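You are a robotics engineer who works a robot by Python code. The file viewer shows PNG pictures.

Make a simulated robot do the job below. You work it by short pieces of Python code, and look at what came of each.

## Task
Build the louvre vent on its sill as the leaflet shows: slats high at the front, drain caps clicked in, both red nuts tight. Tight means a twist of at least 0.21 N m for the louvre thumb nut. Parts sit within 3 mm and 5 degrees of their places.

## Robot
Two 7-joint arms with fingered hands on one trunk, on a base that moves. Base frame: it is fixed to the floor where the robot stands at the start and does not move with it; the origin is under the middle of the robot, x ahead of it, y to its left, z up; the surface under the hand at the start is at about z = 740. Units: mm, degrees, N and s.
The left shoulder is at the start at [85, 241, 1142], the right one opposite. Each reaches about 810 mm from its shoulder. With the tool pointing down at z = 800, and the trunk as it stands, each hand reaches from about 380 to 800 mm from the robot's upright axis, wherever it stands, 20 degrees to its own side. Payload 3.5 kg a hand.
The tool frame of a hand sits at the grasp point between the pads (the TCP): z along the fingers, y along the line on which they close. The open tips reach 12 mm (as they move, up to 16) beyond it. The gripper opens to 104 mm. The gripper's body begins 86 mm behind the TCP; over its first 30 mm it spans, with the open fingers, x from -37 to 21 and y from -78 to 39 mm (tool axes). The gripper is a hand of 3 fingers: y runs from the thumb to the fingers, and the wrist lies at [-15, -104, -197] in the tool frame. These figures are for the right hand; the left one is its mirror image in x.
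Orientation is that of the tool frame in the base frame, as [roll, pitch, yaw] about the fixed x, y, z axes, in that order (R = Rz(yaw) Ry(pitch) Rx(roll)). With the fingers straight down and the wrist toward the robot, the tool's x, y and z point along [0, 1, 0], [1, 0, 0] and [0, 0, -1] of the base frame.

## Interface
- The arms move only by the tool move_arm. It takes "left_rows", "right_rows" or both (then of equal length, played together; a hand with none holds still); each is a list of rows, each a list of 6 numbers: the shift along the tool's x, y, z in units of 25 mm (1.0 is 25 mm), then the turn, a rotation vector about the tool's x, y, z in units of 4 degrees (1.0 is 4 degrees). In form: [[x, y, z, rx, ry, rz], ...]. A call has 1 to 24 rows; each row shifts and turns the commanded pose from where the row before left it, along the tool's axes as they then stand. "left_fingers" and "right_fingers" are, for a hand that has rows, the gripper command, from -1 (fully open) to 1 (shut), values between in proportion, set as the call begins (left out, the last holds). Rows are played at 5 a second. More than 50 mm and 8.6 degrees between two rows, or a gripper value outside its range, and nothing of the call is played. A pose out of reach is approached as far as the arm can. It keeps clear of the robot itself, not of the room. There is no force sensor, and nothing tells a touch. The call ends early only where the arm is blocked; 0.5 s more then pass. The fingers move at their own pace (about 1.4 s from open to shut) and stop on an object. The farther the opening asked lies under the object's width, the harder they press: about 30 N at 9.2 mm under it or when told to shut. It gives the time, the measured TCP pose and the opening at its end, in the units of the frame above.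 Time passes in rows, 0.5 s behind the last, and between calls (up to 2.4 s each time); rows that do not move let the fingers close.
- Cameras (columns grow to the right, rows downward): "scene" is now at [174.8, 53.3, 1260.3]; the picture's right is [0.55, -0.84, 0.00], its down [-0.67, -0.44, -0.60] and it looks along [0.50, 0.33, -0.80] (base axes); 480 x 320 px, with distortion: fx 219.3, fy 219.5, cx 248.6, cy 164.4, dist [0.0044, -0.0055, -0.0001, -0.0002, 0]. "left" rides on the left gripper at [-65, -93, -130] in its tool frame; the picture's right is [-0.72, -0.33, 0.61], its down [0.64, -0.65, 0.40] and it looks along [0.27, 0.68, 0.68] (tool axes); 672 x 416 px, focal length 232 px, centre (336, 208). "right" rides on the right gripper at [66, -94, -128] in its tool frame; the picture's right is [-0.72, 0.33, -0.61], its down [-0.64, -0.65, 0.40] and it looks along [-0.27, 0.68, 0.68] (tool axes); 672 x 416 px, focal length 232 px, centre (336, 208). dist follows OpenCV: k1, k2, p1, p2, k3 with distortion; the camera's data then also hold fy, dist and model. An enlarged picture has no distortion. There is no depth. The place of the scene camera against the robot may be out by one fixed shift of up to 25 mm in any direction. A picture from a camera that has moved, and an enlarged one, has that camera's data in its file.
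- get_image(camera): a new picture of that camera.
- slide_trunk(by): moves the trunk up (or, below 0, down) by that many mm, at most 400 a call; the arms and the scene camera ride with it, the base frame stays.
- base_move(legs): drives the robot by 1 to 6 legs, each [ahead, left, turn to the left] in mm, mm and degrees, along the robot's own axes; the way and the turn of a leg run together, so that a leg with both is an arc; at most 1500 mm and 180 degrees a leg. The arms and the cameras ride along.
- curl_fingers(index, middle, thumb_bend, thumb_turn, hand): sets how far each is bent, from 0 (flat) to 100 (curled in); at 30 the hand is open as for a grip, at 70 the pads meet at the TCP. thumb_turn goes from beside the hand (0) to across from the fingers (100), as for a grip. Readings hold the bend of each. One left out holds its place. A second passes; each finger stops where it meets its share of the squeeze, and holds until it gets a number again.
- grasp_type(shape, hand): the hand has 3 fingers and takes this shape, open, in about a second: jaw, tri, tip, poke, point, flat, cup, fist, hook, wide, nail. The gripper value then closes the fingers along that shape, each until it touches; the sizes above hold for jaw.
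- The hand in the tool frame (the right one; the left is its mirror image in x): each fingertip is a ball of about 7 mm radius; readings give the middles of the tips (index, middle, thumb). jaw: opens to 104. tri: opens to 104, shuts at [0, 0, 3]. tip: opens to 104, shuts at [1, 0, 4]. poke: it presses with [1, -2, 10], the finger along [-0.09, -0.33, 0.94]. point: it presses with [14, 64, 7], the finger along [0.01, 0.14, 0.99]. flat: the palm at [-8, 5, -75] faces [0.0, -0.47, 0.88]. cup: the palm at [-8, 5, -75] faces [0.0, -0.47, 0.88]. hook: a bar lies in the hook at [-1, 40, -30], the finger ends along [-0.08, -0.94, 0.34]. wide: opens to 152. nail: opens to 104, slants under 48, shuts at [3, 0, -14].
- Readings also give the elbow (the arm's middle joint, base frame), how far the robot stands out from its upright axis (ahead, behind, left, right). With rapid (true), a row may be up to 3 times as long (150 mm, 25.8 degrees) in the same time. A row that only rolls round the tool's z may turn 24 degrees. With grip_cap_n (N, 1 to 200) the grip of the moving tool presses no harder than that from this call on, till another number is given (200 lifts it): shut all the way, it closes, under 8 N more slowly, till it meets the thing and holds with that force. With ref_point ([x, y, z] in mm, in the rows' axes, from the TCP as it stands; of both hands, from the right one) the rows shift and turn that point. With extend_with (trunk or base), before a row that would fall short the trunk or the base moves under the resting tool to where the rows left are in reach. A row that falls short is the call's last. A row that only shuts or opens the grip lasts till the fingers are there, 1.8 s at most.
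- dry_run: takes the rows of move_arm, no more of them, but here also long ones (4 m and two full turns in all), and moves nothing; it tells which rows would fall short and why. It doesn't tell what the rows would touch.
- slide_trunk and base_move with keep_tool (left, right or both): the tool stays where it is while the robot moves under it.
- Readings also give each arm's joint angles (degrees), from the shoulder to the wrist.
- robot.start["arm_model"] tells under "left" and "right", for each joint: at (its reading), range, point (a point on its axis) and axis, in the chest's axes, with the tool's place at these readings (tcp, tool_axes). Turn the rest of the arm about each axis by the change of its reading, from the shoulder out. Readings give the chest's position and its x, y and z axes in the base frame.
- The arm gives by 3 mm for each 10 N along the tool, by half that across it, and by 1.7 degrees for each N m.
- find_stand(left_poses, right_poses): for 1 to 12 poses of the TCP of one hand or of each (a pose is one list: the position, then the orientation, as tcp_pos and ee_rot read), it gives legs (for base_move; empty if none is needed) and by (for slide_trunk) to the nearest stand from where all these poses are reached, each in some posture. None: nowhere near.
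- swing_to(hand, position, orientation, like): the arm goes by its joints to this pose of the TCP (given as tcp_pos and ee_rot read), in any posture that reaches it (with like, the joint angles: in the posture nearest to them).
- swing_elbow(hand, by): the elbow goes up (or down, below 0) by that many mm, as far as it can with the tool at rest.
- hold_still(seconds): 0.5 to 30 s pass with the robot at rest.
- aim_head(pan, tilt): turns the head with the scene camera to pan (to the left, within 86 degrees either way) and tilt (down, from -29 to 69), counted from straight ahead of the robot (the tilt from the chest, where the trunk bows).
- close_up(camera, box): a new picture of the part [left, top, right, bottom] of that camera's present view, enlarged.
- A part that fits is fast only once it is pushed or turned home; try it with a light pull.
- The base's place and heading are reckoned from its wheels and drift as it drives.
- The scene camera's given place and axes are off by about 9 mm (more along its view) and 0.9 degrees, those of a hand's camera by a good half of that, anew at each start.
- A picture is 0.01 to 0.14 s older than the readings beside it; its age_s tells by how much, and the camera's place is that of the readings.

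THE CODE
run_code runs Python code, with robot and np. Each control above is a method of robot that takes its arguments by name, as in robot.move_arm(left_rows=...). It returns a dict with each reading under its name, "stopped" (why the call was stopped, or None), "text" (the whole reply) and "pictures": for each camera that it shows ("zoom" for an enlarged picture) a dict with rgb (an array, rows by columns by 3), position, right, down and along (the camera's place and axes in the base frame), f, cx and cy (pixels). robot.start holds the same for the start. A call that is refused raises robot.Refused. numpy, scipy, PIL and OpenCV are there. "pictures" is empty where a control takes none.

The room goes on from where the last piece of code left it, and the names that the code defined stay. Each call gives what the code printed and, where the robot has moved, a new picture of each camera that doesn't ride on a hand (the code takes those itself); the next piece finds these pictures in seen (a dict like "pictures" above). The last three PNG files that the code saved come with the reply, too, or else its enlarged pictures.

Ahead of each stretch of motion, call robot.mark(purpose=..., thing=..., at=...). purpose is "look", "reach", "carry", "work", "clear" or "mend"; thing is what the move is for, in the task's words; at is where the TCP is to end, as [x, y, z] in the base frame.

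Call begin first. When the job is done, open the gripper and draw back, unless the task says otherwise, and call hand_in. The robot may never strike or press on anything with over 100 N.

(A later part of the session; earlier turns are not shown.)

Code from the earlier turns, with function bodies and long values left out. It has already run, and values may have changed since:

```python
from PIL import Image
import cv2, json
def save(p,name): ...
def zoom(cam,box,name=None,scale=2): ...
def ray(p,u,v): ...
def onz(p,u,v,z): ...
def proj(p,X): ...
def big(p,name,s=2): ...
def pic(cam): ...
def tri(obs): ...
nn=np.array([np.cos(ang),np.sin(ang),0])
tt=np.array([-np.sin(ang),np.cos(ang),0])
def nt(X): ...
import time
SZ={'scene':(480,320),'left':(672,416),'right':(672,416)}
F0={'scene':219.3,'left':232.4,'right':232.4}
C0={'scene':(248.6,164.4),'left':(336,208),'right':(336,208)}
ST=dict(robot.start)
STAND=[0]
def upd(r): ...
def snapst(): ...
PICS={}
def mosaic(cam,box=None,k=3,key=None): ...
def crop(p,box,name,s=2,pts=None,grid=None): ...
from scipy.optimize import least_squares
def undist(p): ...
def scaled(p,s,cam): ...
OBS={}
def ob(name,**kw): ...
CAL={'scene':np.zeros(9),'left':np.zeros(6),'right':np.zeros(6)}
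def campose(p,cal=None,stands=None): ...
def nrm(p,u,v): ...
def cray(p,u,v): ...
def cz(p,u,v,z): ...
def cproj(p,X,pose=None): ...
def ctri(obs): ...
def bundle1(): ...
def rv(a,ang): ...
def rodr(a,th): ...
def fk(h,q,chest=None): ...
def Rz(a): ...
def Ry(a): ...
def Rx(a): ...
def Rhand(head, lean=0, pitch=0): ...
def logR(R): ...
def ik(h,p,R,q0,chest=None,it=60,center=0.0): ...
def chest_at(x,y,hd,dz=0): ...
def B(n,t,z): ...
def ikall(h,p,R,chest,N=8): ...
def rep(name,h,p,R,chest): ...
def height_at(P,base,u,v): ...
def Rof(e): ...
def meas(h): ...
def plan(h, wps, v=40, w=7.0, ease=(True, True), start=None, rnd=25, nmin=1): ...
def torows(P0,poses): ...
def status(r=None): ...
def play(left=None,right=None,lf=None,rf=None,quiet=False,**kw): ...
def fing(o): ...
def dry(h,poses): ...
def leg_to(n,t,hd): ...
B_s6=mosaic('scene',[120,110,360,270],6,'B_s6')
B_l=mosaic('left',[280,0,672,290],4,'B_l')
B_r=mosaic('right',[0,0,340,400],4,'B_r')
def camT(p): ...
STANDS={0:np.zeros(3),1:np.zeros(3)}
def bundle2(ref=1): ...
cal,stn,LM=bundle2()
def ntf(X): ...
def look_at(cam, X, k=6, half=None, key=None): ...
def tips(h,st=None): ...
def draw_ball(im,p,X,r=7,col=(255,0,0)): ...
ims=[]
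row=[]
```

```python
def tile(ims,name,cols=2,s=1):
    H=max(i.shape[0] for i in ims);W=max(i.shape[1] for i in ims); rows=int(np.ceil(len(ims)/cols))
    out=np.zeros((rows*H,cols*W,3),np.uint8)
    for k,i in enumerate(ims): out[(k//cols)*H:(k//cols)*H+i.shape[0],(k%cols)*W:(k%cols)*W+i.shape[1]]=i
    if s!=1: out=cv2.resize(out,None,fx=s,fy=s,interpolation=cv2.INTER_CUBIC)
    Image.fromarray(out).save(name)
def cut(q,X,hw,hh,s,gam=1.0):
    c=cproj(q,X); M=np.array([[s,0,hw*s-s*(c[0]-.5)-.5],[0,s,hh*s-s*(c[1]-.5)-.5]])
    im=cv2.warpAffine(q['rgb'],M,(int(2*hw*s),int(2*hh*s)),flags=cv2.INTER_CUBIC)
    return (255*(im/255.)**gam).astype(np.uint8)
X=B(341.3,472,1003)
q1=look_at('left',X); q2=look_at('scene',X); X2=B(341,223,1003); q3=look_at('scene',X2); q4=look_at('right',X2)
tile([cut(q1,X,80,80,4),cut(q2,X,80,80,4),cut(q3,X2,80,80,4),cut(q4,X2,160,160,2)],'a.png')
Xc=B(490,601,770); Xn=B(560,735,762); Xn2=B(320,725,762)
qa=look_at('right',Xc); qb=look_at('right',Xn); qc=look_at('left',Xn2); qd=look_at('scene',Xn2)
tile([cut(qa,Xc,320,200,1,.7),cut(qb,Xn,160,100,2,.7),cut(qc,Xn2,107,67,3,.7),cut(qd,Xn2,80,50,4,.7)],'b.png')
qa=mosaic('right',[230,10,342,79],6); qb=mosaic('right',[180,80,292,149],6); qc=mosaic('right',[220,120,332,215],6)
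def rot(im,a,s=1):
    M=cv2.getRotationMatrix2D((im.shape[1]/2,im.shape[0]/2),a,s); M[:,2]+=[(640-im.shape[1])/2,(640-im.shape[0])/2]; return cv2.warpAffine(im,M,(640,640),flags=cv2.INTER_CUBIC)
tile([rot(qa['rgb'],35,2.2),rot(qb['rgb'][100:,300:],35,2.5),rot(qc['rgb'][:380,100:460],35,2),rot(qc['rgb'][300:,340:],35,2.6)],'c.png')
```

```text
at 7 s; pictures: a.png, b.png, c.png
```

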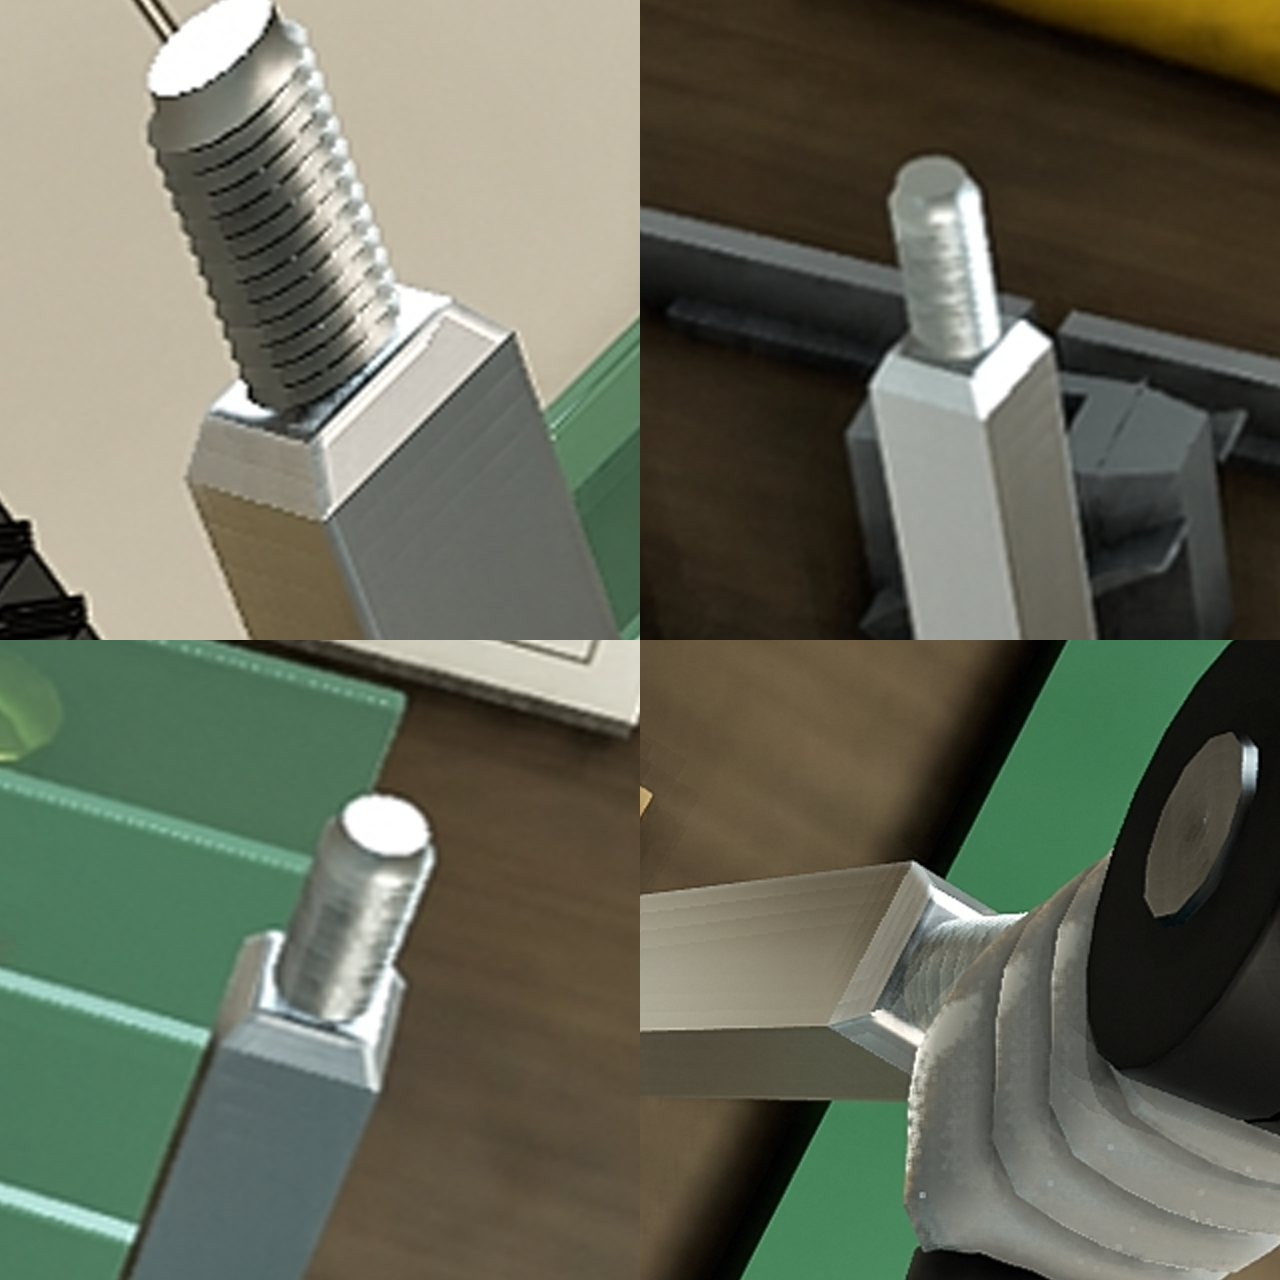

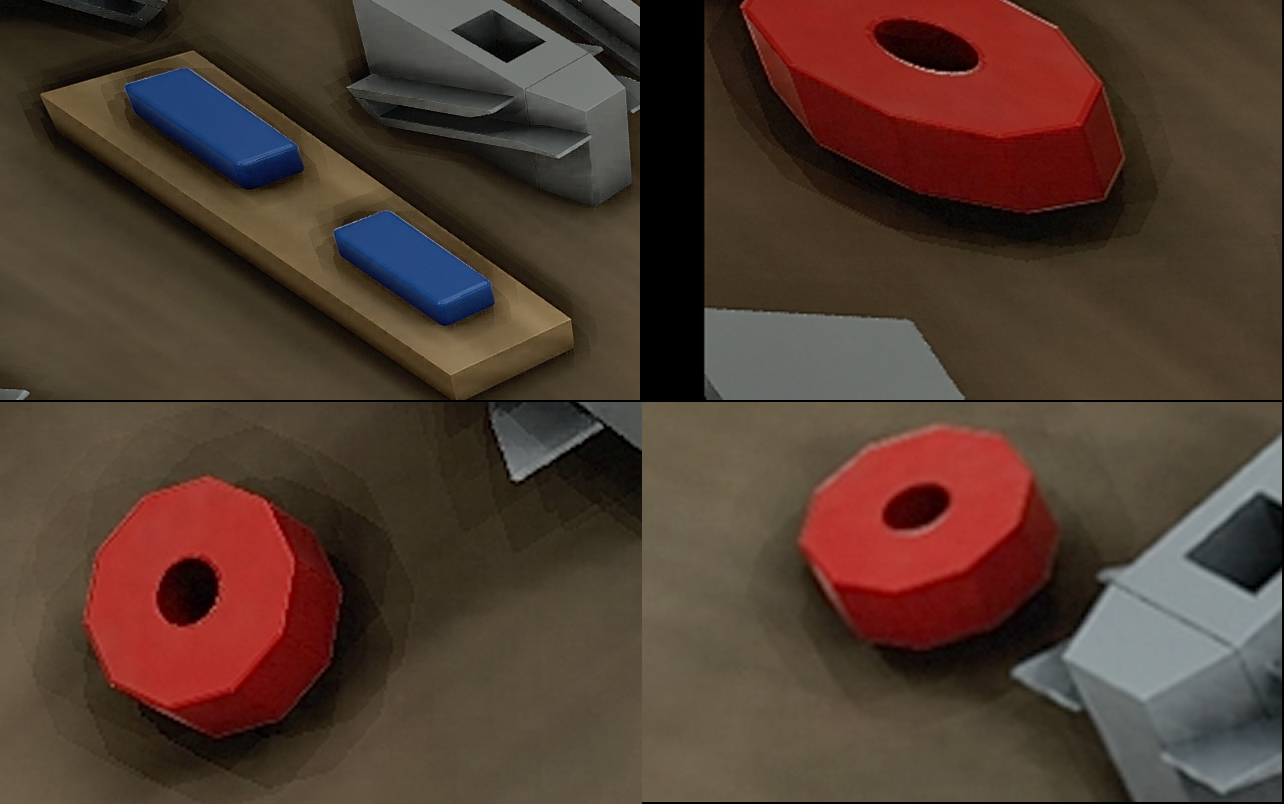

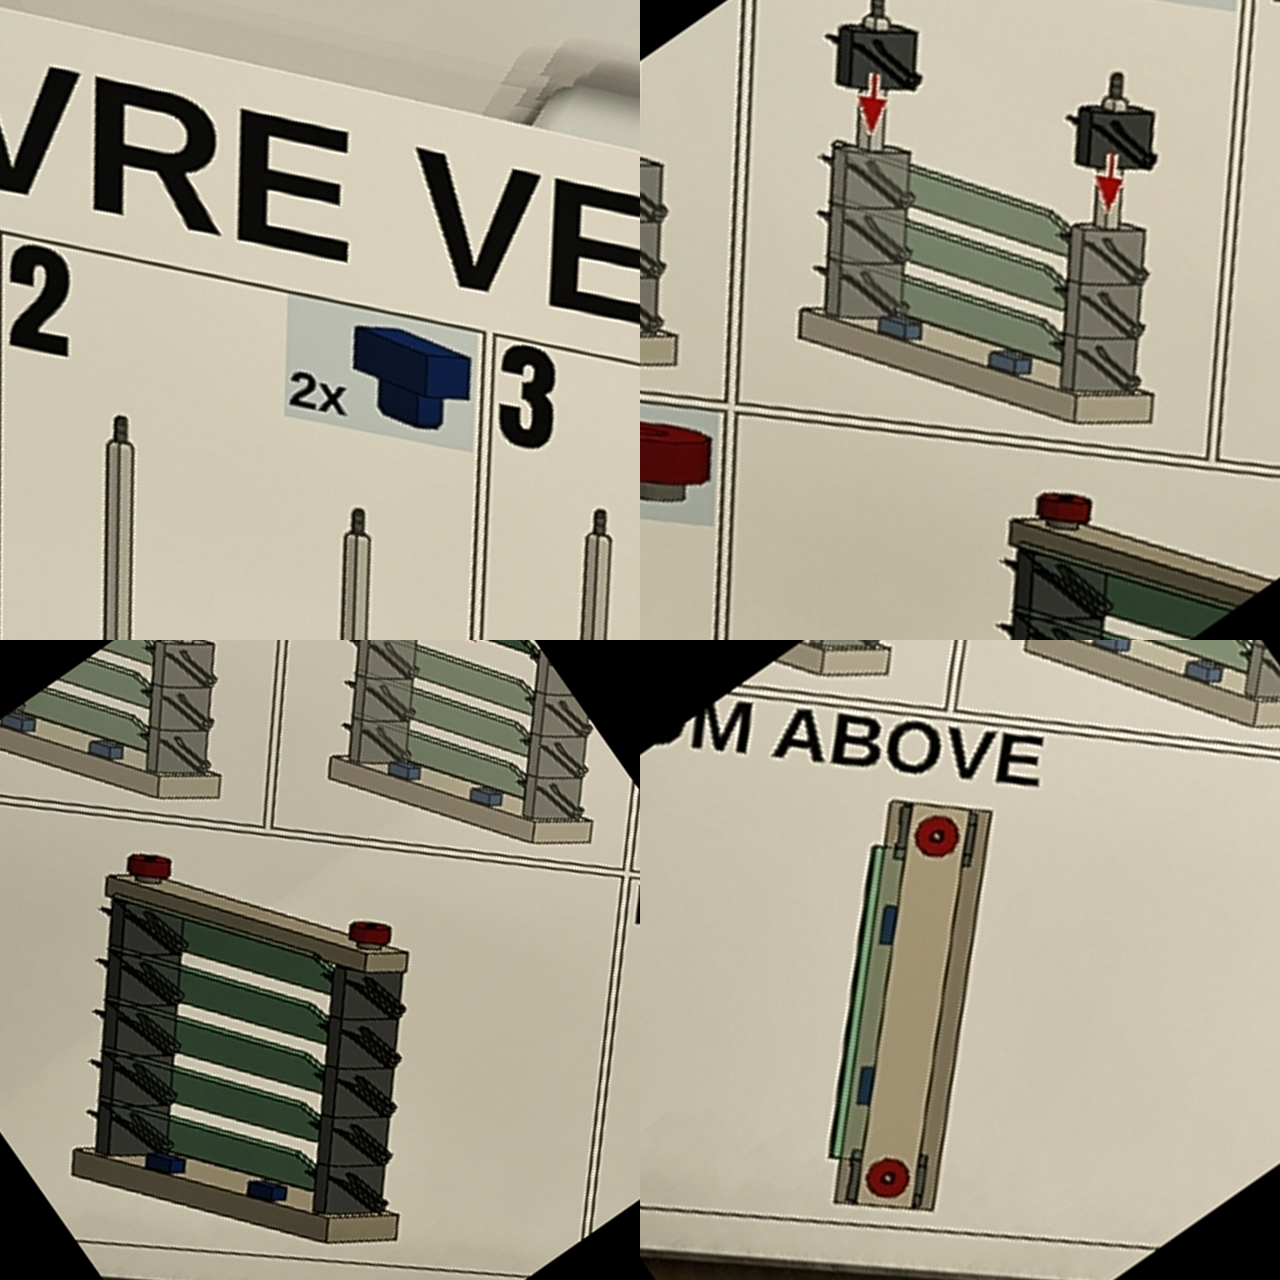

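```python
src=r'''
from scipy.spatial import ConvexHull
import scipy.linalg as sla
def expR(v):
    th=np.sqrt(v[0]*v[0]+v[1]*v[1]+v[2]*v[2])
    if th<1e-12: return np.eye(3)
    return rodr(np.asarray(v)/th,np.radians(th))
def Rzf(a):
    c,s=np.cos(np.radians(a)),np.sin(np.radians(a)); return np.array([[c,-s,0],[s,c,0],[0,0,1.]])
def addpar(n,val,sig,mean=None):
    PAR[n]=np.array(val,float); PRI[n]=(np.array(val if mean is None else mean,float),np.array(sig,float)*np.ones(len(val)))
def ortho(R):
    U,_,Vt=np.linalg.svd(R); return U@Vt
def reg(p,snap=None):
    # give a picture its snapshot, with the best estimate of the pose
    if snap is None: snap=SNAP[0]
    p['snap']=snap; c=p['cam']; k='d_%s_%d'%(c,snap); p['d']=k
    if k not in PAR:
        o,R=camT(p); R=ortho(R)
        if c=='scene': T0[k]=(o,R); addpar(k,np.zeros(6),[.9]*3+[.12]*3)
        else:
            m,Rm=MOUNT[c]; Rt=R@Rm.T; pt=o-Rt@m
            p2=np.array(p['st'][c+'_tcp_pos']); R2=Rof(p['st'][c+'_ee_rot'])
            T0[k]=((pt+p2)/2,ortho(Rt+R2)); addpar(k,np.zeros(6),[.6]*3+[.09]*3)
    return p
def standT(st):
    k='stand%d'%st
    if k not in PAR: return np.zeros(3),np.eye(3)
    s=PAR[k]; R=Rzf(s[2]); b=STC[st]; return b-R@b+np.array([s[0],s[1],0]),R
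def toolpose(k,st):
    o,R=T0[k]; d=PAR[k]; t,Rs=standT(st); return Rs@(o+d[:3])+t,Rs@expR(d[3:])@R
def campose(p,*a):
    c=p['cam']; cal=PAR['cal_'+c]
    if 'd' not in p: reg(p)
    o,R=toolpose(p['d'],p['stand'])
    if c=='scene':
        return o+R@cal[3:6]+Rzf(p['st']['robot x, y, heading'][2])@cal[6:9],R@expR(cal[:3])
    m,Rm=MOUNT[c]; return o+R@(m+cal[3:6]),R@Rm@expR(cal[:3])
def campars(p): return ['cal_'+p['cam'],p['d']]+(['stand%d'%p['stand']] if 'stand%d'%p['stand'] in PAR else [])
class Obj:
    def __init__(s,name,geo,kind,val,sig=None,ref=None):
        s.name=name;s.geo=geo;s.kind=kind;s.ref=ref;s.pn='o_'+name
        if kind=='table': addpar(s.pn,val,sig or [20,20,20])
        else:
            s.R0=np.array(val[1]); addpar(s.pn,np.r_[val[0],0,0,0],sig or [5,5,5,5,5,5])
        OBJ[name]=s
    def pars(s):
        out=[s.pn,'g_'+s.geo]
        if s.kind=='table': out.append('zt')
        if s.kind=='on': out+=[x for x in OBJ[s.ref].pars() if not x.startswith('g_')]
        if s.kind=='hand': out.append(s.ref[0])
        return out
    def pose(s):
        v=PAR[s.pn]
        if s.kind=='table': return np.array([v[0],v[1],PAR['zt'][0]]),Rzf(v[2])
        p,R=v[:3],s.R0@expR(v[3:])
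        if s.kind=='free': return p.copy(),R
        o,Ro=OBJ[s.ref].pose() if s.kind=='on' else toolpose(*s.ref)
        return o+Ro@p,Ro@R
    def g(s):
        key=(s.geo,PAR['g_'+s.geo].tobytes())
        if key not in GC:
            if len(GC)>3000: GC.clear()
            GC[key]=GEO[s.geo](PAR['g_'+s.geo])
        return GC[key]
def loop(P): return [(P[i],P[(i+1)%len(P)]) for i in range(len(P))]
def rect(x0,x1,y0,y1,z): return [(x0,y0,z),(x1,y0,z),(x1,y1,z),(x0,y1,z)]
def prism(A,Bq,bot=True): return loop(Bq)+(loop(A) if bot else [])+list(zip(A,Bq))
def hidden(o,X,objs,spheres=None):
    hid=np.zeros(len(X),bool)
    for ob_ in objs:
        p,R=ob_.pose(); ol=(o-p)@R; Xl=(X-p)@R; D=ol-Xl
        for V in ob_.g()['parts']:
            eq=ConvexHull(np.array(V,float)).equations; N,d=eq[:,:3],eq[:,3]+0.15
            a=Xl@N.T+d; b=D@N.T
            with np.errstate(divide='ignore',invalid='ignore'): t=-a/b
            tin=np.where(b<0,t,-np.inf).max(1); tout=np.where(b>0,t,np.inf).min(1)
            hid|=(np.maximum(tin,0)<np.minimum(tout,1))
    if spheres is not None:
        D=o-X; L=np.linalg.norm(D,axis=1); U=D/L[:,None]
        for c,r in zip(*spheres):
            s=np.clip(((c-X)*U).sum(1),0,L); hid|=np.linalg.norm(X+U*s[:,None]-c,axis=1)<r
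    return hid
def chain(pts,rs,n=5):
    C=[];Rr=[]
    for i in range(len(pts)-1):
        for s in np.linspace(0,1,n): C.append(np.array(pts[i])*(1-s)+np.array(pts[i+1])*s); Rr.append(rs[i]*(1-s)+rs[i+1]*s)
    return C,Rr
def handsph(h,tp,body=True,cam=True):
    # spheres in the tool frame; tp: three tips
    sg=1 if h=='right' else -1; tp=np.array(tp,float)*[sg,1,1]; C=[];Rr=[]
    for t,kx in ((tp[0],11),(tp[1],-13)):
        kn=np.array([kx,22,-74.]); d=t-kn; L=np.linalg.norm(d); bow=np.sqrt(max(0,92**2-L**2))/2
        nrm_=np.array([0,d[2],-d[1]]); nrm_/=np.linalg.norm(nrm_)
        c,r=chain([t,kn+d*.8+nrm_*bow*.65,kn+d*.48+nrm_*bow,kn],[7.5,8.5,9.5,11]); C+=c;Rr+=r
    t=tp[2]; kn=np.array([0,-40,-90.]); d=t-kn; L=np.linalg.norm(d); bow=np.sqrt(max(0,106**2-L**2))/2*0.7
    nrm_=np.array([0,-d[2],d[1]]); nrm_/=np.linalg.norm(nrm_)
    c,r=chain([t,kn+d*.8+nrm_*bow*.7,kn+d*.5+nrm_*bow,kn+d*.25+nrm_*bow*.5,kn],[8,9.5,12,17,17]); C+=c;Rr+=r
    if body:
        for x in (-14,7):
            c,r=chain([(x,20,-82),(x,-15,-105),(x*.8-3,-45,-122)],[14,17,22]); C+=c;Rr+=r
        c,r=chain([(-15,-55,-132),(-15,-80,-165),(-15,-104,-197)],[36,42,48],4); C+=c;Rr+=r
    if cam: C+=[np.array([69,-102,-137.]),np.array([35,-95,-150.])];Rr+=[22,14]
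    return np.array(C)*[sg,1,1],np.array(Rr)
def spheres_for(p):
    C=[];Rr=[]; t,Rs=standT(p['stand'])
    for h in('left','right'):
        st=p['st']; c,r=handsph(h,st[h+'_fingertips'],True,p['cam']!=h)
        C.append((np.array(st[h+'_tcp_pos'])+c@Rof(st[h+'_ee_rot']).T)@Rs.T+t); Rr.append(r+0.5)
    return np.vstack(C),np.concatenate(Rr)
def samples(p,ob_,occ,seg=22,hands=True):
    o,R=campose(p); pp,Ro=ob_.pose(); E=ob_.g()['E']@Ro.T+pp; H,W=p['rgb'].shape[:2]
    zc=(E-o)@R[:,2]; uv=cproj(p,E,(o,R)); I=[];S=[];HL=[]
    for i in range(len(E)):
        if zc[i].min()<15: continue
        L=np.linalg.norm(uv[i,1]-uv[i,0])
        if L<9: continue
        n=int(np.clip(round((L-5)/seg),1,60)); m=2.5/L; ed=np.linspace(m,1-m,n+1)
        I+=[i]*n; S+=list((ed[1:]+ed[:-1])/2); HL+=[(ed[1]-ed[0])/2]*n
    if not I: return None
    I=np.array(I);S=np.array(S);HL=np.array(HL)
    X=np.stack([E[I,0]+(E[I,1]-E[I,0])*(S+k*HL)[:,None] for k in(-1,0,1)],1)
    U=cproj(p,X,(o,R)); ok=((U>6)&(U<np.array([W-6,H-6]))).all((1,2))
    if not ok.any(): return None
    I,S,X,U=I[ok],S[ok],X[ok],U[ok]
    hid=hidden(o,X.reshape(-1,3),[ob_]+[x for x in occ if x is not ob_],spheres_for(p) if hands else None).reshape(-1,3).any(1)
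    return (I[~hid],S[~hid],U[~hid]) if (~hid).any() else None
def measure(p,ob_,occ=(),w=6,thr=2.0,seg=22,hands=True,sig=0.6):
    key=('e',id(p),ob_.name); FAC.pop(key,None)
    r=samples(p,ob_,occ,seg,hands)
    if r is None: return 0
    I,S,U=r
    if 'f32' not in p: p['f32']=cv2.GaussianBlur(np.sqrt(p['rgb'].astype(np.float32)+6)*16,(0,0),0.8)
    T=U[:,2]-U[:,0]; L=np.linalg.norm(T,axis=1); N=np.stack([-T[:,1],T[:,0]],1)/L[:,None]
    offs=np.arange(-w-1,w+1.01,0.5); al=np.linspace(-.5,.5,11)
    G=U[:,1][:,None,None,:]+T[:,None,None,:]*al[None,:,None,None]+N[:,None,None,:]*offs[None,None,:,None]-0.5
    G=G.reshape(-1,len(offs),2).astype(np.float32)
    V=cv2.remap(p['f32'],G[...,0],G[...,1],cv2.INTER_LINEAR,borderMode=cv2.BORDER_REPLICATE).reshape(len(I),11,len(offs),3).mean(1)
    D=np.linalg.norm(V[:,2:]-V[:,:-2],axis=2)/np.sqrt(3); of=offs[1:-1]
    pk=np.zeros_like(D,bool); pk[:,1:-1]=(D[:,1:-1]>=D[:,:-2])&(D[:,1:-1]>D[:,2:])
    sc=np.where(pk&(D>thr),np.minimum(D,25)**.7*np.exp(-.5*(of/(w*.7))**2),0); j=sc.argmax(1); a=np.arange(len(I)); ok=sc[a,j]>0
    j=np.clip(j,1,D.shape[1]-2); y0,y1,y2=D[a,j-1],D[a,j],D[a,j+1]; off=of[j]+0.5*0.5*(y0-y2)/np.minimum(y0-2*y1+y2,-1e-6)
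    M=(U[:,1]+N*off[:,None])[ok]; I,S,N=I[ok],S[ok],N[ok]
    if len(I)==0: return 0
    cnt=np.bincount(I)[I]; wt=np.minimum(1,y1[ok]/8)**.5*np.minimum(1,3/cnt)**.5/sig
    def f():
        pp,Ro=ob_.pose(); E=ob_.g()['E']; X=(E[I,0]+(E[I,1]-E[I,0])*S[:,None])@Ro.T+pp
        return ((cproj(p,X)-M)*N).sum(1)
    FAC[key]=dict(f=f,w=wt,c=max(0.7,w/5),pars=list(dict.fromkeys(campars(p)+ob_.pars())),M=M,p=p,o=ob_.name)
    return len(I)
def ptfac(key,p,uv,getX,pars,sig=1.5,c=2.5):
    xy=nrm(p,*uv); f_=p['f']
    def f():
        o,R=campose(p); Y=(getX()-o)@R; return (Y[:2]/Y[2]-xy)*f_
    FAC[key]=dict(f=f,w=np.ones(2)/sig,c=c*sig,pars=list(dict.fromkeys(campars(p)+pars)),p=p,o=None)
def solve(free=None,it=4,fixed=(),verbose=False,cov=False,facs=None):
    F=list(FAC.values()) if facs is None else facs
    if free is None: free=list(dict.fromkeys(n for f in F for n in f['pars']))
    free=[n for n in dict.fromkeys(free) if n not in fixed and n in PAR]; idx={};n=0
    for k in free: idx[k]=np.arange(n,n+len(PAR[k])); n+=len(PAR[k])
    F=[f for f in F if any(k in idx for k in f['pars'])]
    for _ in range(it):
        H=np.zeros((n,n)); g=np.zeros(n)
        for k in free:
            m,s=PRI[k]; H[idx[k],idx[k]]+=1/s**2; g[idx[k]]+=(PAR[k]-m)/s**2
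        cost=0
        for f in F:
            r=f['f'](); cols=[];J=[]
            for k in f['pars']:
                if k not in idx: continue
                v=PAR[k]
                for j in range(len(v)):
                    if PRI[k][1][j]<1e-3: continue
                    old=v[j]; v[j]=old+1e-3; J.append((f['f']()-r)/1e-3); v[j]=old; cols.append(idx[k][j])
            if not cols: continue
            J=np.array(J).T; W=f['w']**2/(1+(r/f['c'])**2); cols=np.array(cols)
            H[np.ix_(cols,cols)]+=J.T@(J*W[:,None]); g[cols]+=J.T@(W*r); cost+=(W*r*r).sum()
        dx=-np.linalg.solve(H,g)
        for k in free: PAR[k]+=dx[idx[k]]
        if verbose: print('cost',round(cost,1),'step',abs(dx).max().round(3))
        if abs(dx).max()<0.01: break
    if cov:
        sd=np.sqrt(np.diag(np.linalg.inv(H))); return {k:sd[idx[k]] for k in free}
def overlay(p,objs,occ=(),s=1,box=None,gam=0.75,hands=True,dots=False):
    im=(255*(p['rgb']/255.)**gam).astype(np.uint8); l=t=0
    if box is not None:
        l,t,r_,b=[int(x) for x in box]; l=max(l,0);t=max(t,0); im=im[t:b,l:r_]
    im=cv2.resize(im,None,fx=s,fy=s,interpolation=cv2.INTER_CUBIC) if s!=1 else im.copy()
    for ob_ in objs:
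        r=samples(p,ob_,list(occ)+list(objs),12,hands)
        if r is None: continue
        for u in r[2]:
            u=(u-[l,t])*s-.5; a=u[0]*.75+u[2]*.25; b_=u[0]*.25+u[2]*.75
            cv2.line(im,tuple((a*16).round().astype(int)),tuple((b_*16).round().astype(int)),(255,0,255),1,cv2.LINE_AA,4)
    return im
def resid(p=None,o=None):
    out=[]
    for k,f in FAC.items():
        if k[0]=='e' and (p is None or f['p'] is p) and (o is None or f['o']==o):
            r=f['f'](); out.append('%s/%s n%d med%.2f in%.0f%%'%(f['p']['d'][2:],f['o'],len(r),np.median(abs(r)),100*np.mean(abs(r)<1)))
    return out
'''
open('lib1.py','w').write(src)
PAR={};PRI={};T0={};OBJ={};FAC={};GC={};GEO={};SNAP=[3];STC={0:np.array([3,-1,0.]),1:np.array([-225.7,120.5,0])}
exec(src)
MOUNT={}
for h,ks in(('left',('A_l','B_l')),('right',('A_r','B_r'))):
    Rm=ortho(sum(Rof(PICS[k]['st'][h+'_ee_rot']).T@camT(PICS[k])[1] for k in ks))
    MOUNT[h]=(np.array([-65.3,-93.3,-129.7]) if h=='left' else np.array([66,-93.8,-128.]),Rm)
addpar('cal_scene',CAL['scene'],[.6]*3+[4,4,8]+[13]*3,np.zeros(9))
for h in('left','right'): addpar('cal_'+h,np.zeros(6),[.4]*3+[3.5]*3)
addpar('stand0',[0,0,0],[6,6,.6]); addpar('zt',[752],[20])
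for k,p in PICS.items(): reg(p,{'s0':0,'sL':1}.get(k,2 if k[0]=='A' else 3))
OBS['sl1L'].pop('B_l'); OBS['sl1Lb'].pop('B_l'); OBS['cbFR'].pop('A_l'); OBS['barNR'].pop('B_s6'); OBS['g1nl'].pop('A_s')
for n_,d in OBS.items():
    addpar('L_'+n_,LM[n_],[200]*3)
    for k,uv in d.items():
        p=PICS[k]; ptfac(('p',n_,k),p,uv,(lambda n_=n_:PAR['L_'+n_]),['L_'+n_],sig=1.3*max(1,p['f']/1400) if p['f']>300 else 0.7)
# fingertip balls seen by the cameras
TIP={}
for h,lst in(('left',[(tips('left')[:2],[(0,(385,172)),(1,(306,246))])]),('right',[(tips('right')[:2],[(0,(249,592-416)),(1,(331,668-416))])])):
    pass
t0=time.time(); sd=solve(it=6,verbose=True,cov=True); print(time.time()-t0)
for k in('cal_scene','cal_left','cal_right','stand0'): print(k,PAR[k],sd[k])
```

```text
cost 1750.6 step 8.521
cost 169.0 step 3.695
cost 106.6 step 0.758
cost 103.5 step 0.273
cost 103.0 step 0.103
cost 102.9 step 0.048
2.9613561630249023
cal_scene [ 0.24 -0.21  0.14  0.22 -2.19  0.57  4.63  9.12 19.04] [0.19 0.2  0.19 1.82 3.31 3.98 3.58 3.6  5.41]
cal_left [-0.15 -0.33  0.22  0.13 -2.52 -1.26] [0.18 0.21 0.18 2.94 2.69 2.49]
cal_right [-0.02  0.1   0.27 -1.15  1.68  2.62] [0.23 0.19 0.2  2.73 2.8  2.49]
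stand0 [-3.23  3.61  0.32] [3.38 2.64 0.11]
at 7 s; pictures: none, as the robot has not moved
```

```python
src2=r'''
def g_sill(d):
    L,W,hb,S,a,Hc,hc,b,ht,hn,hl,hw,BL,BW,hB,Hs=d
    E=[];parts=[]
    A=rect(-W/2,W/2,-L/2,L/2,0); A0=rect(-W/2,W/2,-L/2,L/2,-hb); E+=prism(A0,A,False); parts.append(A+A0)
    A=rect(-BW/2,BW/2,-BL/2,BL/2,-hb); A0=rect(-BW/2,BW/2,-BL/2,BL/2,-hb-hB); E+=loop(A); parts.append(A+A0)
    for s in(-1,1):
        y=s*S/2; A0=rect(-a/2,a/2,y-a/2,y+a/2,0); A=rect(-a/2,a/2,y-a/2,y+a/2,Hc); A2=rect(-b/2,b/2,y-b/2,y+b/2,Hc+hc)
        E+=prism(A0,A,False)+prism(A,A2,False); parts.append(A0+A+A2)
        th=np.arange(12)*np.pi/6; c=lambda r,z:[(r*np.cos(t),y+r*np.sin(t),z) for t in th]
        parts.append(c(3.9,Hc)+c(3.9,Hs-2)+c(3,Hs))
        E+=loop(rect(hn-hw/2,hn+hw/2,s*ht-hl/2,s*ht+hl/2,0))
    return dict(E=np.array(E,float),parts=parts)
def g_holder(d):
    xb,xn,xt,w,wn,H,bo,al,zu,th,gap,yo,sb,su,sl=d
    hexa=lambda z:[(-xb,-w,z),(xt,-w,z),(xn,-wn,z),(xn,wn,z),(xt,w,z),(-xb,w,z)]
    E=prism(hexa(0),hexa(H))+loop(rect(-bo,bo,-bo,bo,H)); parts=[hexa(0)+hexa(H)]
    ca,sa=np.cos(np.radians(al)),np.sin(np.radians(al))
    P=lambda s,v,y:(s*ca-v*sa,y,zu+s*sa+v*ca)   # s along the slot, v across it; v=0 is the slot's middle
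    for sg in(-1,1):
        u0,u1=gap/2,gap/2+th; yi=sg*w; y=sg*yo
        up=[P(sb,u1,yi),P(sb,u1,y),P(su,u1,y),P(su,u1,yi)]; parts.append(up+[P(sb,u0,yi),P(sb,u0,y),P(su,u0,y),P(su,u0,yi)])
        lo=[P(sb,-u1,yi),P(sb,-u1,y),P(sl,-u1,y),P(sl,-u1,sg*wn)]; parts.append(lo+[P(sb,-u0,yi),P(sb,-u0,y),P(sl-9,-u0,y),P(sl-9,-u0,yi)])
        E+=[(P(sb,u1,y),P(su,u1,y)),(P(sb,u1,yi),P(sb,u1,y)),(P(sb+3,u0,y),P(su-6,u0,y)),(P(sb+3,-u0,y),P(sl-12,-u0,y)),(P(sb,-u1,y),P(sl,-u1,y)),(P(sl,-u1,y),P(sl,-u1,sg*wn)),(P(su,u1,y),P(su,u1,yi))]
    return dict(E=np.array(E,float),parts=parts)
def g_box(d):
    a,b,c=d; A0=rect(-a/2,a/2,-b/2,b/2,0);A=rect(-a/2,a/2,-b/2,b/2,c); return dict(E=np.array(prism(A0,A),float),parts=[A0+A])
def g_bar(d):
    g=g_box(d[:3]); E=list(g['E'])
    for s in(-1,1): E+=loop(rect(-d[4]/2,d[4]/2,s*d[3]/2-d[5]/2,s*d[3]/2+d[5]/2,d[2]))
    return dict(E=np.array(E,float),parts=g['parts'])
def g_cap(d):
    g=g_box(d[:3]); A=rect(-d[3]/2,d[3]/2,-d[4]/2,d[4]/2,0);A0=rect(-d[3]/2,d[3]/2,-d[4]/2,d[4]/2,-d[5])
    return dict(E=np.array(list(g['E'])+list(zip(A,A0)),float),parts=g['parts']+[A+A0])
def g_nut(d):
    r,z0,z1,rh,rb=d; th=np.arange(10)*np.pi/5; c=lambda r,z:[(r*np.cos(t),r*np.sin(t),z) for t in th]
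    return dict(E=np.array(prism(c(r,z0),c(r,z1)),float),parts=[c(r,z0)+c(r,z1),c(rh,0)+c(rh,z0)])
GEO.update(sill=g_sill,holder=g_holder,slat=g_box,bar=g_bar,cap=g_cap,nut=g_nut,cblock=g_box,strip=g_box)
def fit(pics,objs,occ=(),ws=(10,5,3),free=None,it=3,own=True,**kw):
    for w in ws:
        for p in pics:
            for o in objs: measure(p,o,list(occ)+list(objs),w=w,**kw)
        solve(free if free is not None else [o.pn for o in objs],it=it)
'''
open('lib2.py','w').write(src2); exec(src2)
L_=lambda n:PAR['L_'+n]
for n in('sillFL','sillNL','sillFR','sillNR','bFL','bNL','bFR','bNR','dLFL','dLNR','dRFL','dRNR','studL','barFR','barNL','barNR','cbNL','cbFL','cbFR','cbNR','sl1L','sl1Lb','sl5L','slat1R','slat5R','yh1','ynb','g3nl','g3fr','leafback'): print(n,ntf(L_(n)),end='; ')
c=np.mean([L_(n) for n in('sillFL','sillNL','sillFR','sillNR')],0); e=L_('sillFL')+L_('sillNL')-L_('sillFR')-L_('sillNR'); yaw=np.degrees(np.arctan2(e[1],e[0]))-90
print(c,yaw)
addpar('g_sill',[294,69,10,249.5,11.5,211,4,9,58.5,-22,15.5,8.7,320,94,14,235],[3,3,3,3,1,6,1.5,1,2,2,1,1,3,3,.0001,5])
sill=Obj('sill','sill','free',(c,Rzf(yaw)),[5,5,5,.05,.05,1])
ims=[overlay(PICS[k],[sill]) for k in('B_s6','B_l')]
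Image.fromarray(ims[0]).save('a.png');Image.fromarray(ims[1][:800,500:]).save('b.png')
```

```text
sillFL [373.9 494.3 777.4]; sillNL [305.5 493.5 779.6]; sillFR [372.4 201.2 779.6]; sillNR [304.3 201.3 778.9]; bFL [385.7 506.8 770.6]; bNL [292.7 507.1 770.2]; bFR [384.9 187.3 769.2]; bNR [291.6 187.8 770. ]; dLFL [322.3 413.4 780.6]; dLNR [313.2 398.4 780.5]; dRFL [321.5 297.1 780.2]; dRNR [312.9 281.  779.6]; studL [ 339.6  471.6 1017.8]; barFR [651.5 777.1 767.6]; barNL [359.2 814.8 768.9]; barNR [357.9 776.  763.3]; cbNL [469.5 647.7 765.3]; cbFL [501.4 649.1 764.5]; cbFR [500.  550.8 765.9]; cbNR [470.5 551.8 764.4]; sl1L [429.8 429.2 833.2]; sl1Lb [430.7 430.  760.3]; sl5L [565.4 430.7 828.2]; slat1R [433.9 205.  828.9]; slat5R [567.3 204.8 828.8]; yh1 [ 658.9 -269.3  790.6]; ynb [ 653.5 -216.   750.6]; g3nl [318.6 139.3 759.7]; g3fr [474.7 107.8 761.9]; leafback [845.2 165.9 752.5]; [170.73 454.53 778.86] 23.439894011610477
at 7 s; pictures: a.png, b.png
```

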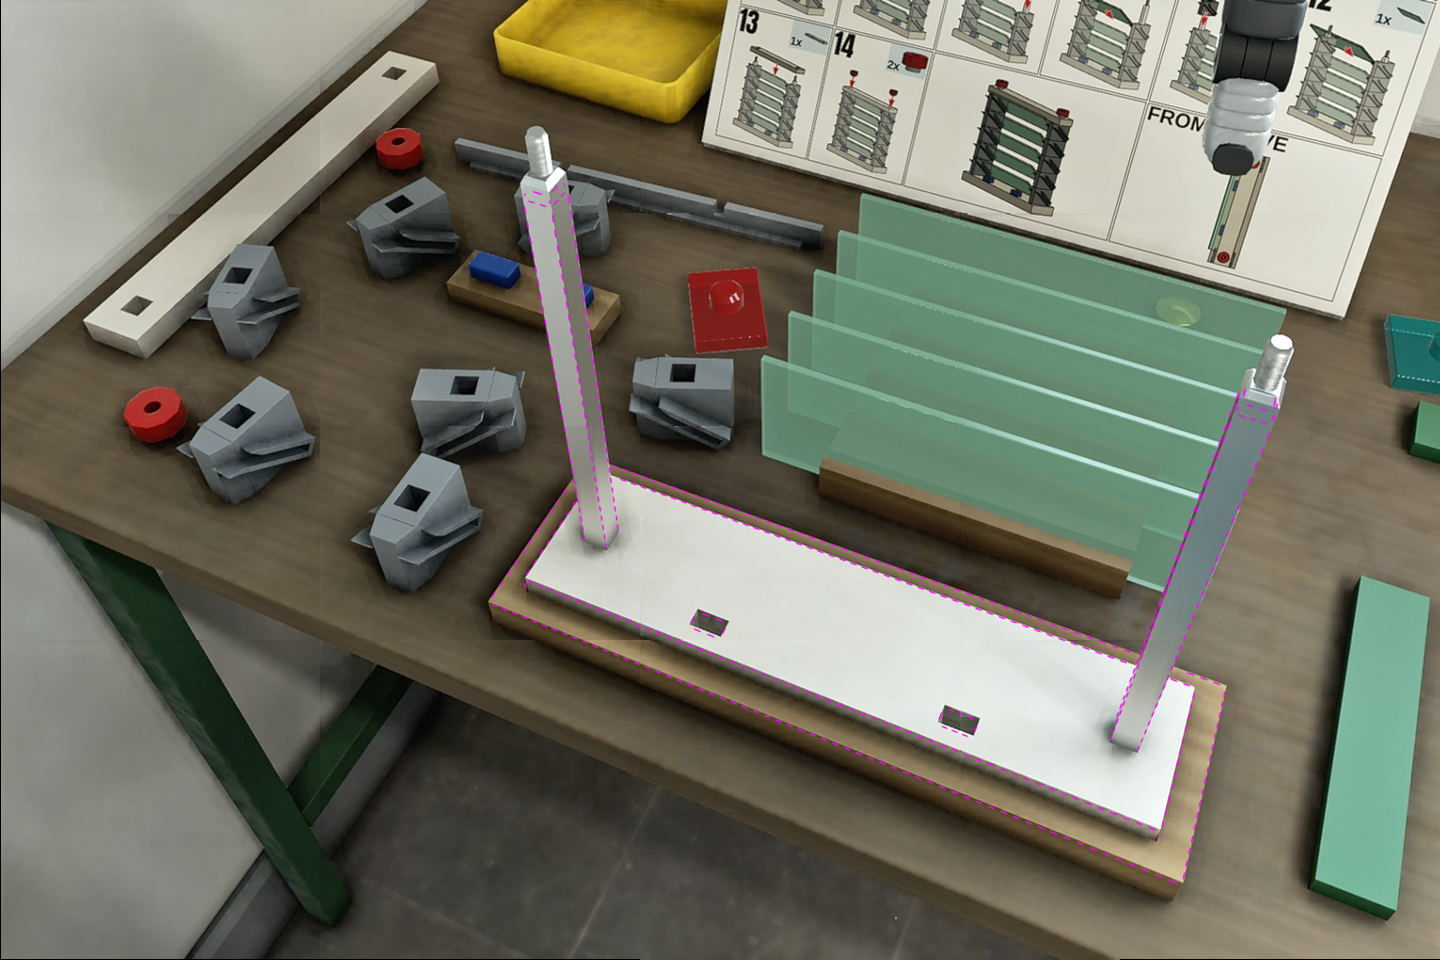

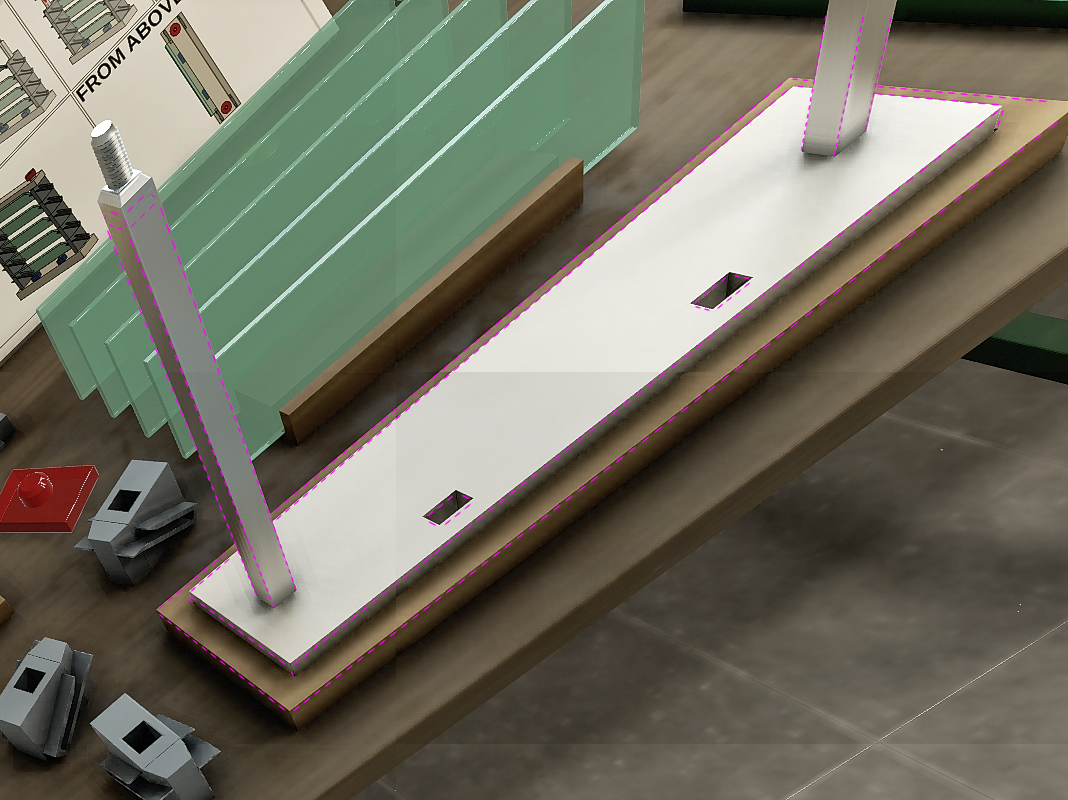

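```python
PAR['g_sill'][5]=218.5;PAR['g_sill'][15]=239;PAR['g_sill'][9]=-21.5; PRI['g_sill']=(PAR['g_sill'].copy(),PRI['g_sill'][1])
BP=[PICS[k] for k in('B_s6','B_l','B_r')]
for nme,q in(('B_s6a',q1),('B_r6',qa)): pass
fit(BP+[PICS['A_l']],[sill],ws=(8,4),free=['o_sill','g_sill'])
print(PAR['g_sill'],resid(o='sill'))
PAR['zt'][0]=751
addpar('g_holder',[25,25,13.2,10.2,6.3,40.5,6.2,35,20,2.4,5,17.5,-24,15,30],[.7,.7,.7,.5,.5,1.5,.3,1e-4,1e-4,1e-4,1e-4,1e-4,1e-4,1e-4,1e-4])
P=PICS['B_s6']
init={'h7':((239,274),(226,296)),'h1':((399,202),(371,220)),'h2':((560,186),(602,193)),'h6':((237,415),(201,447)),'h4':((465,385),(510,383)),'h5':((413,497),(385,533)),'h3':((683,372),(641,371))}
HOLD={}
for n,(c,no) in init.items():
    a=cz(P,*c,791.5); b=cz(P,*no,791.5); d=b-a
    HOLD[n]=Obj(n,'holder','table',[a[0],a[1],np.degrees(np.arctan2(d[1],d[0]))])
a=cz(PICS['B_r'],355,390,791.5); b=cz(PICS['B_r'],425,435,791.5); d=b-a; PAR['o_h2'][:]=[a[0],a[1],np.degrees(np.arctan2(d[1],d[0]))]
H=list(HOLD.values())
fit(BP,H,[sill],ws=(12,8,4))
for n in HOLD: print(n,ntf(HOLD[n].pose()[0]),(PAR['o_'+n][2]-23.7)%360,resid(o=n))
Image.fromarray(overlay(P,H,[sill],2,[160,150,760,600])).save('a.png')
Image.fromarray(overlay(PICS['B_l'],H,[sill],2,[220,440,740,960])).save('b.png')
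Image.fromarray(overlay(PICS['B_r'],H,[sill],2,[0,200,600,880])).save('c.png')
```

```text
[292.13  68.38   9.99 249.42  11.74 217.25   2.99   8.76  58.39 -21.32  15.57   8.72 319.54  93.67  14.   239.  ] ['scene_3/sill n267 med0.36 in93%', 'left_3/sill n285 med0.39 in89%', 'right_3/sill n282 med0.30 in92%', 'left_2/sill n152 med0.35 in86%']
h7 [407.2 737.6 751. ] 196.38402162068752 ['scene_3/h7 n31 med0.62 in61%', 'left_3/h7 n30 med1.11 in43%']
h1 [493.9 691.2 751. ] 158.62639465259744 ['scene_3/h1 n36 med0.71 in64%', 'left_3/h1 n28 med0.48 in68%', 'right_3/h1 n32 med1.25 in41%']
h2 [541.6 609.9 751. ] 279.6853130148849 ['scene_3/h2 n13 med0.61 in77%', 'left_3/h2 n32 med0.57 in66%', 'right_3/h2 n59 med0.84 in56%']
h6 [324.7 670.1 751. ] 172.43400043220808 ['scene_3/h6 n36 med0.72 in61%', 'left_3/h6 n30 med1.07 in47%']
h4 [387.3 577.  751. ] 291.5798747966995 ['scene_3/h4 n35 med0.45 in66%', 'left_3/h4 n35 med1.03 in49%', 'right_3/h4 n22 med1.40 in32%']
h5 [316.8 560.4 751. ] 181.23518437072937 ['scene_3/h5 n33 med0.74 in58%', 'left_3/h5 n34 med1.11 in44%']
h3 [439.3 478.4 751. ] 110.99171607052118 ['scene_3/h3 n37 med0.69 in62%', 'left_3/h3 n36 med0.79 in64%', 'right_3/h3 n57 med1.26 in39%']
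at 7 s; pictures: a.png, b.png, c.png
```

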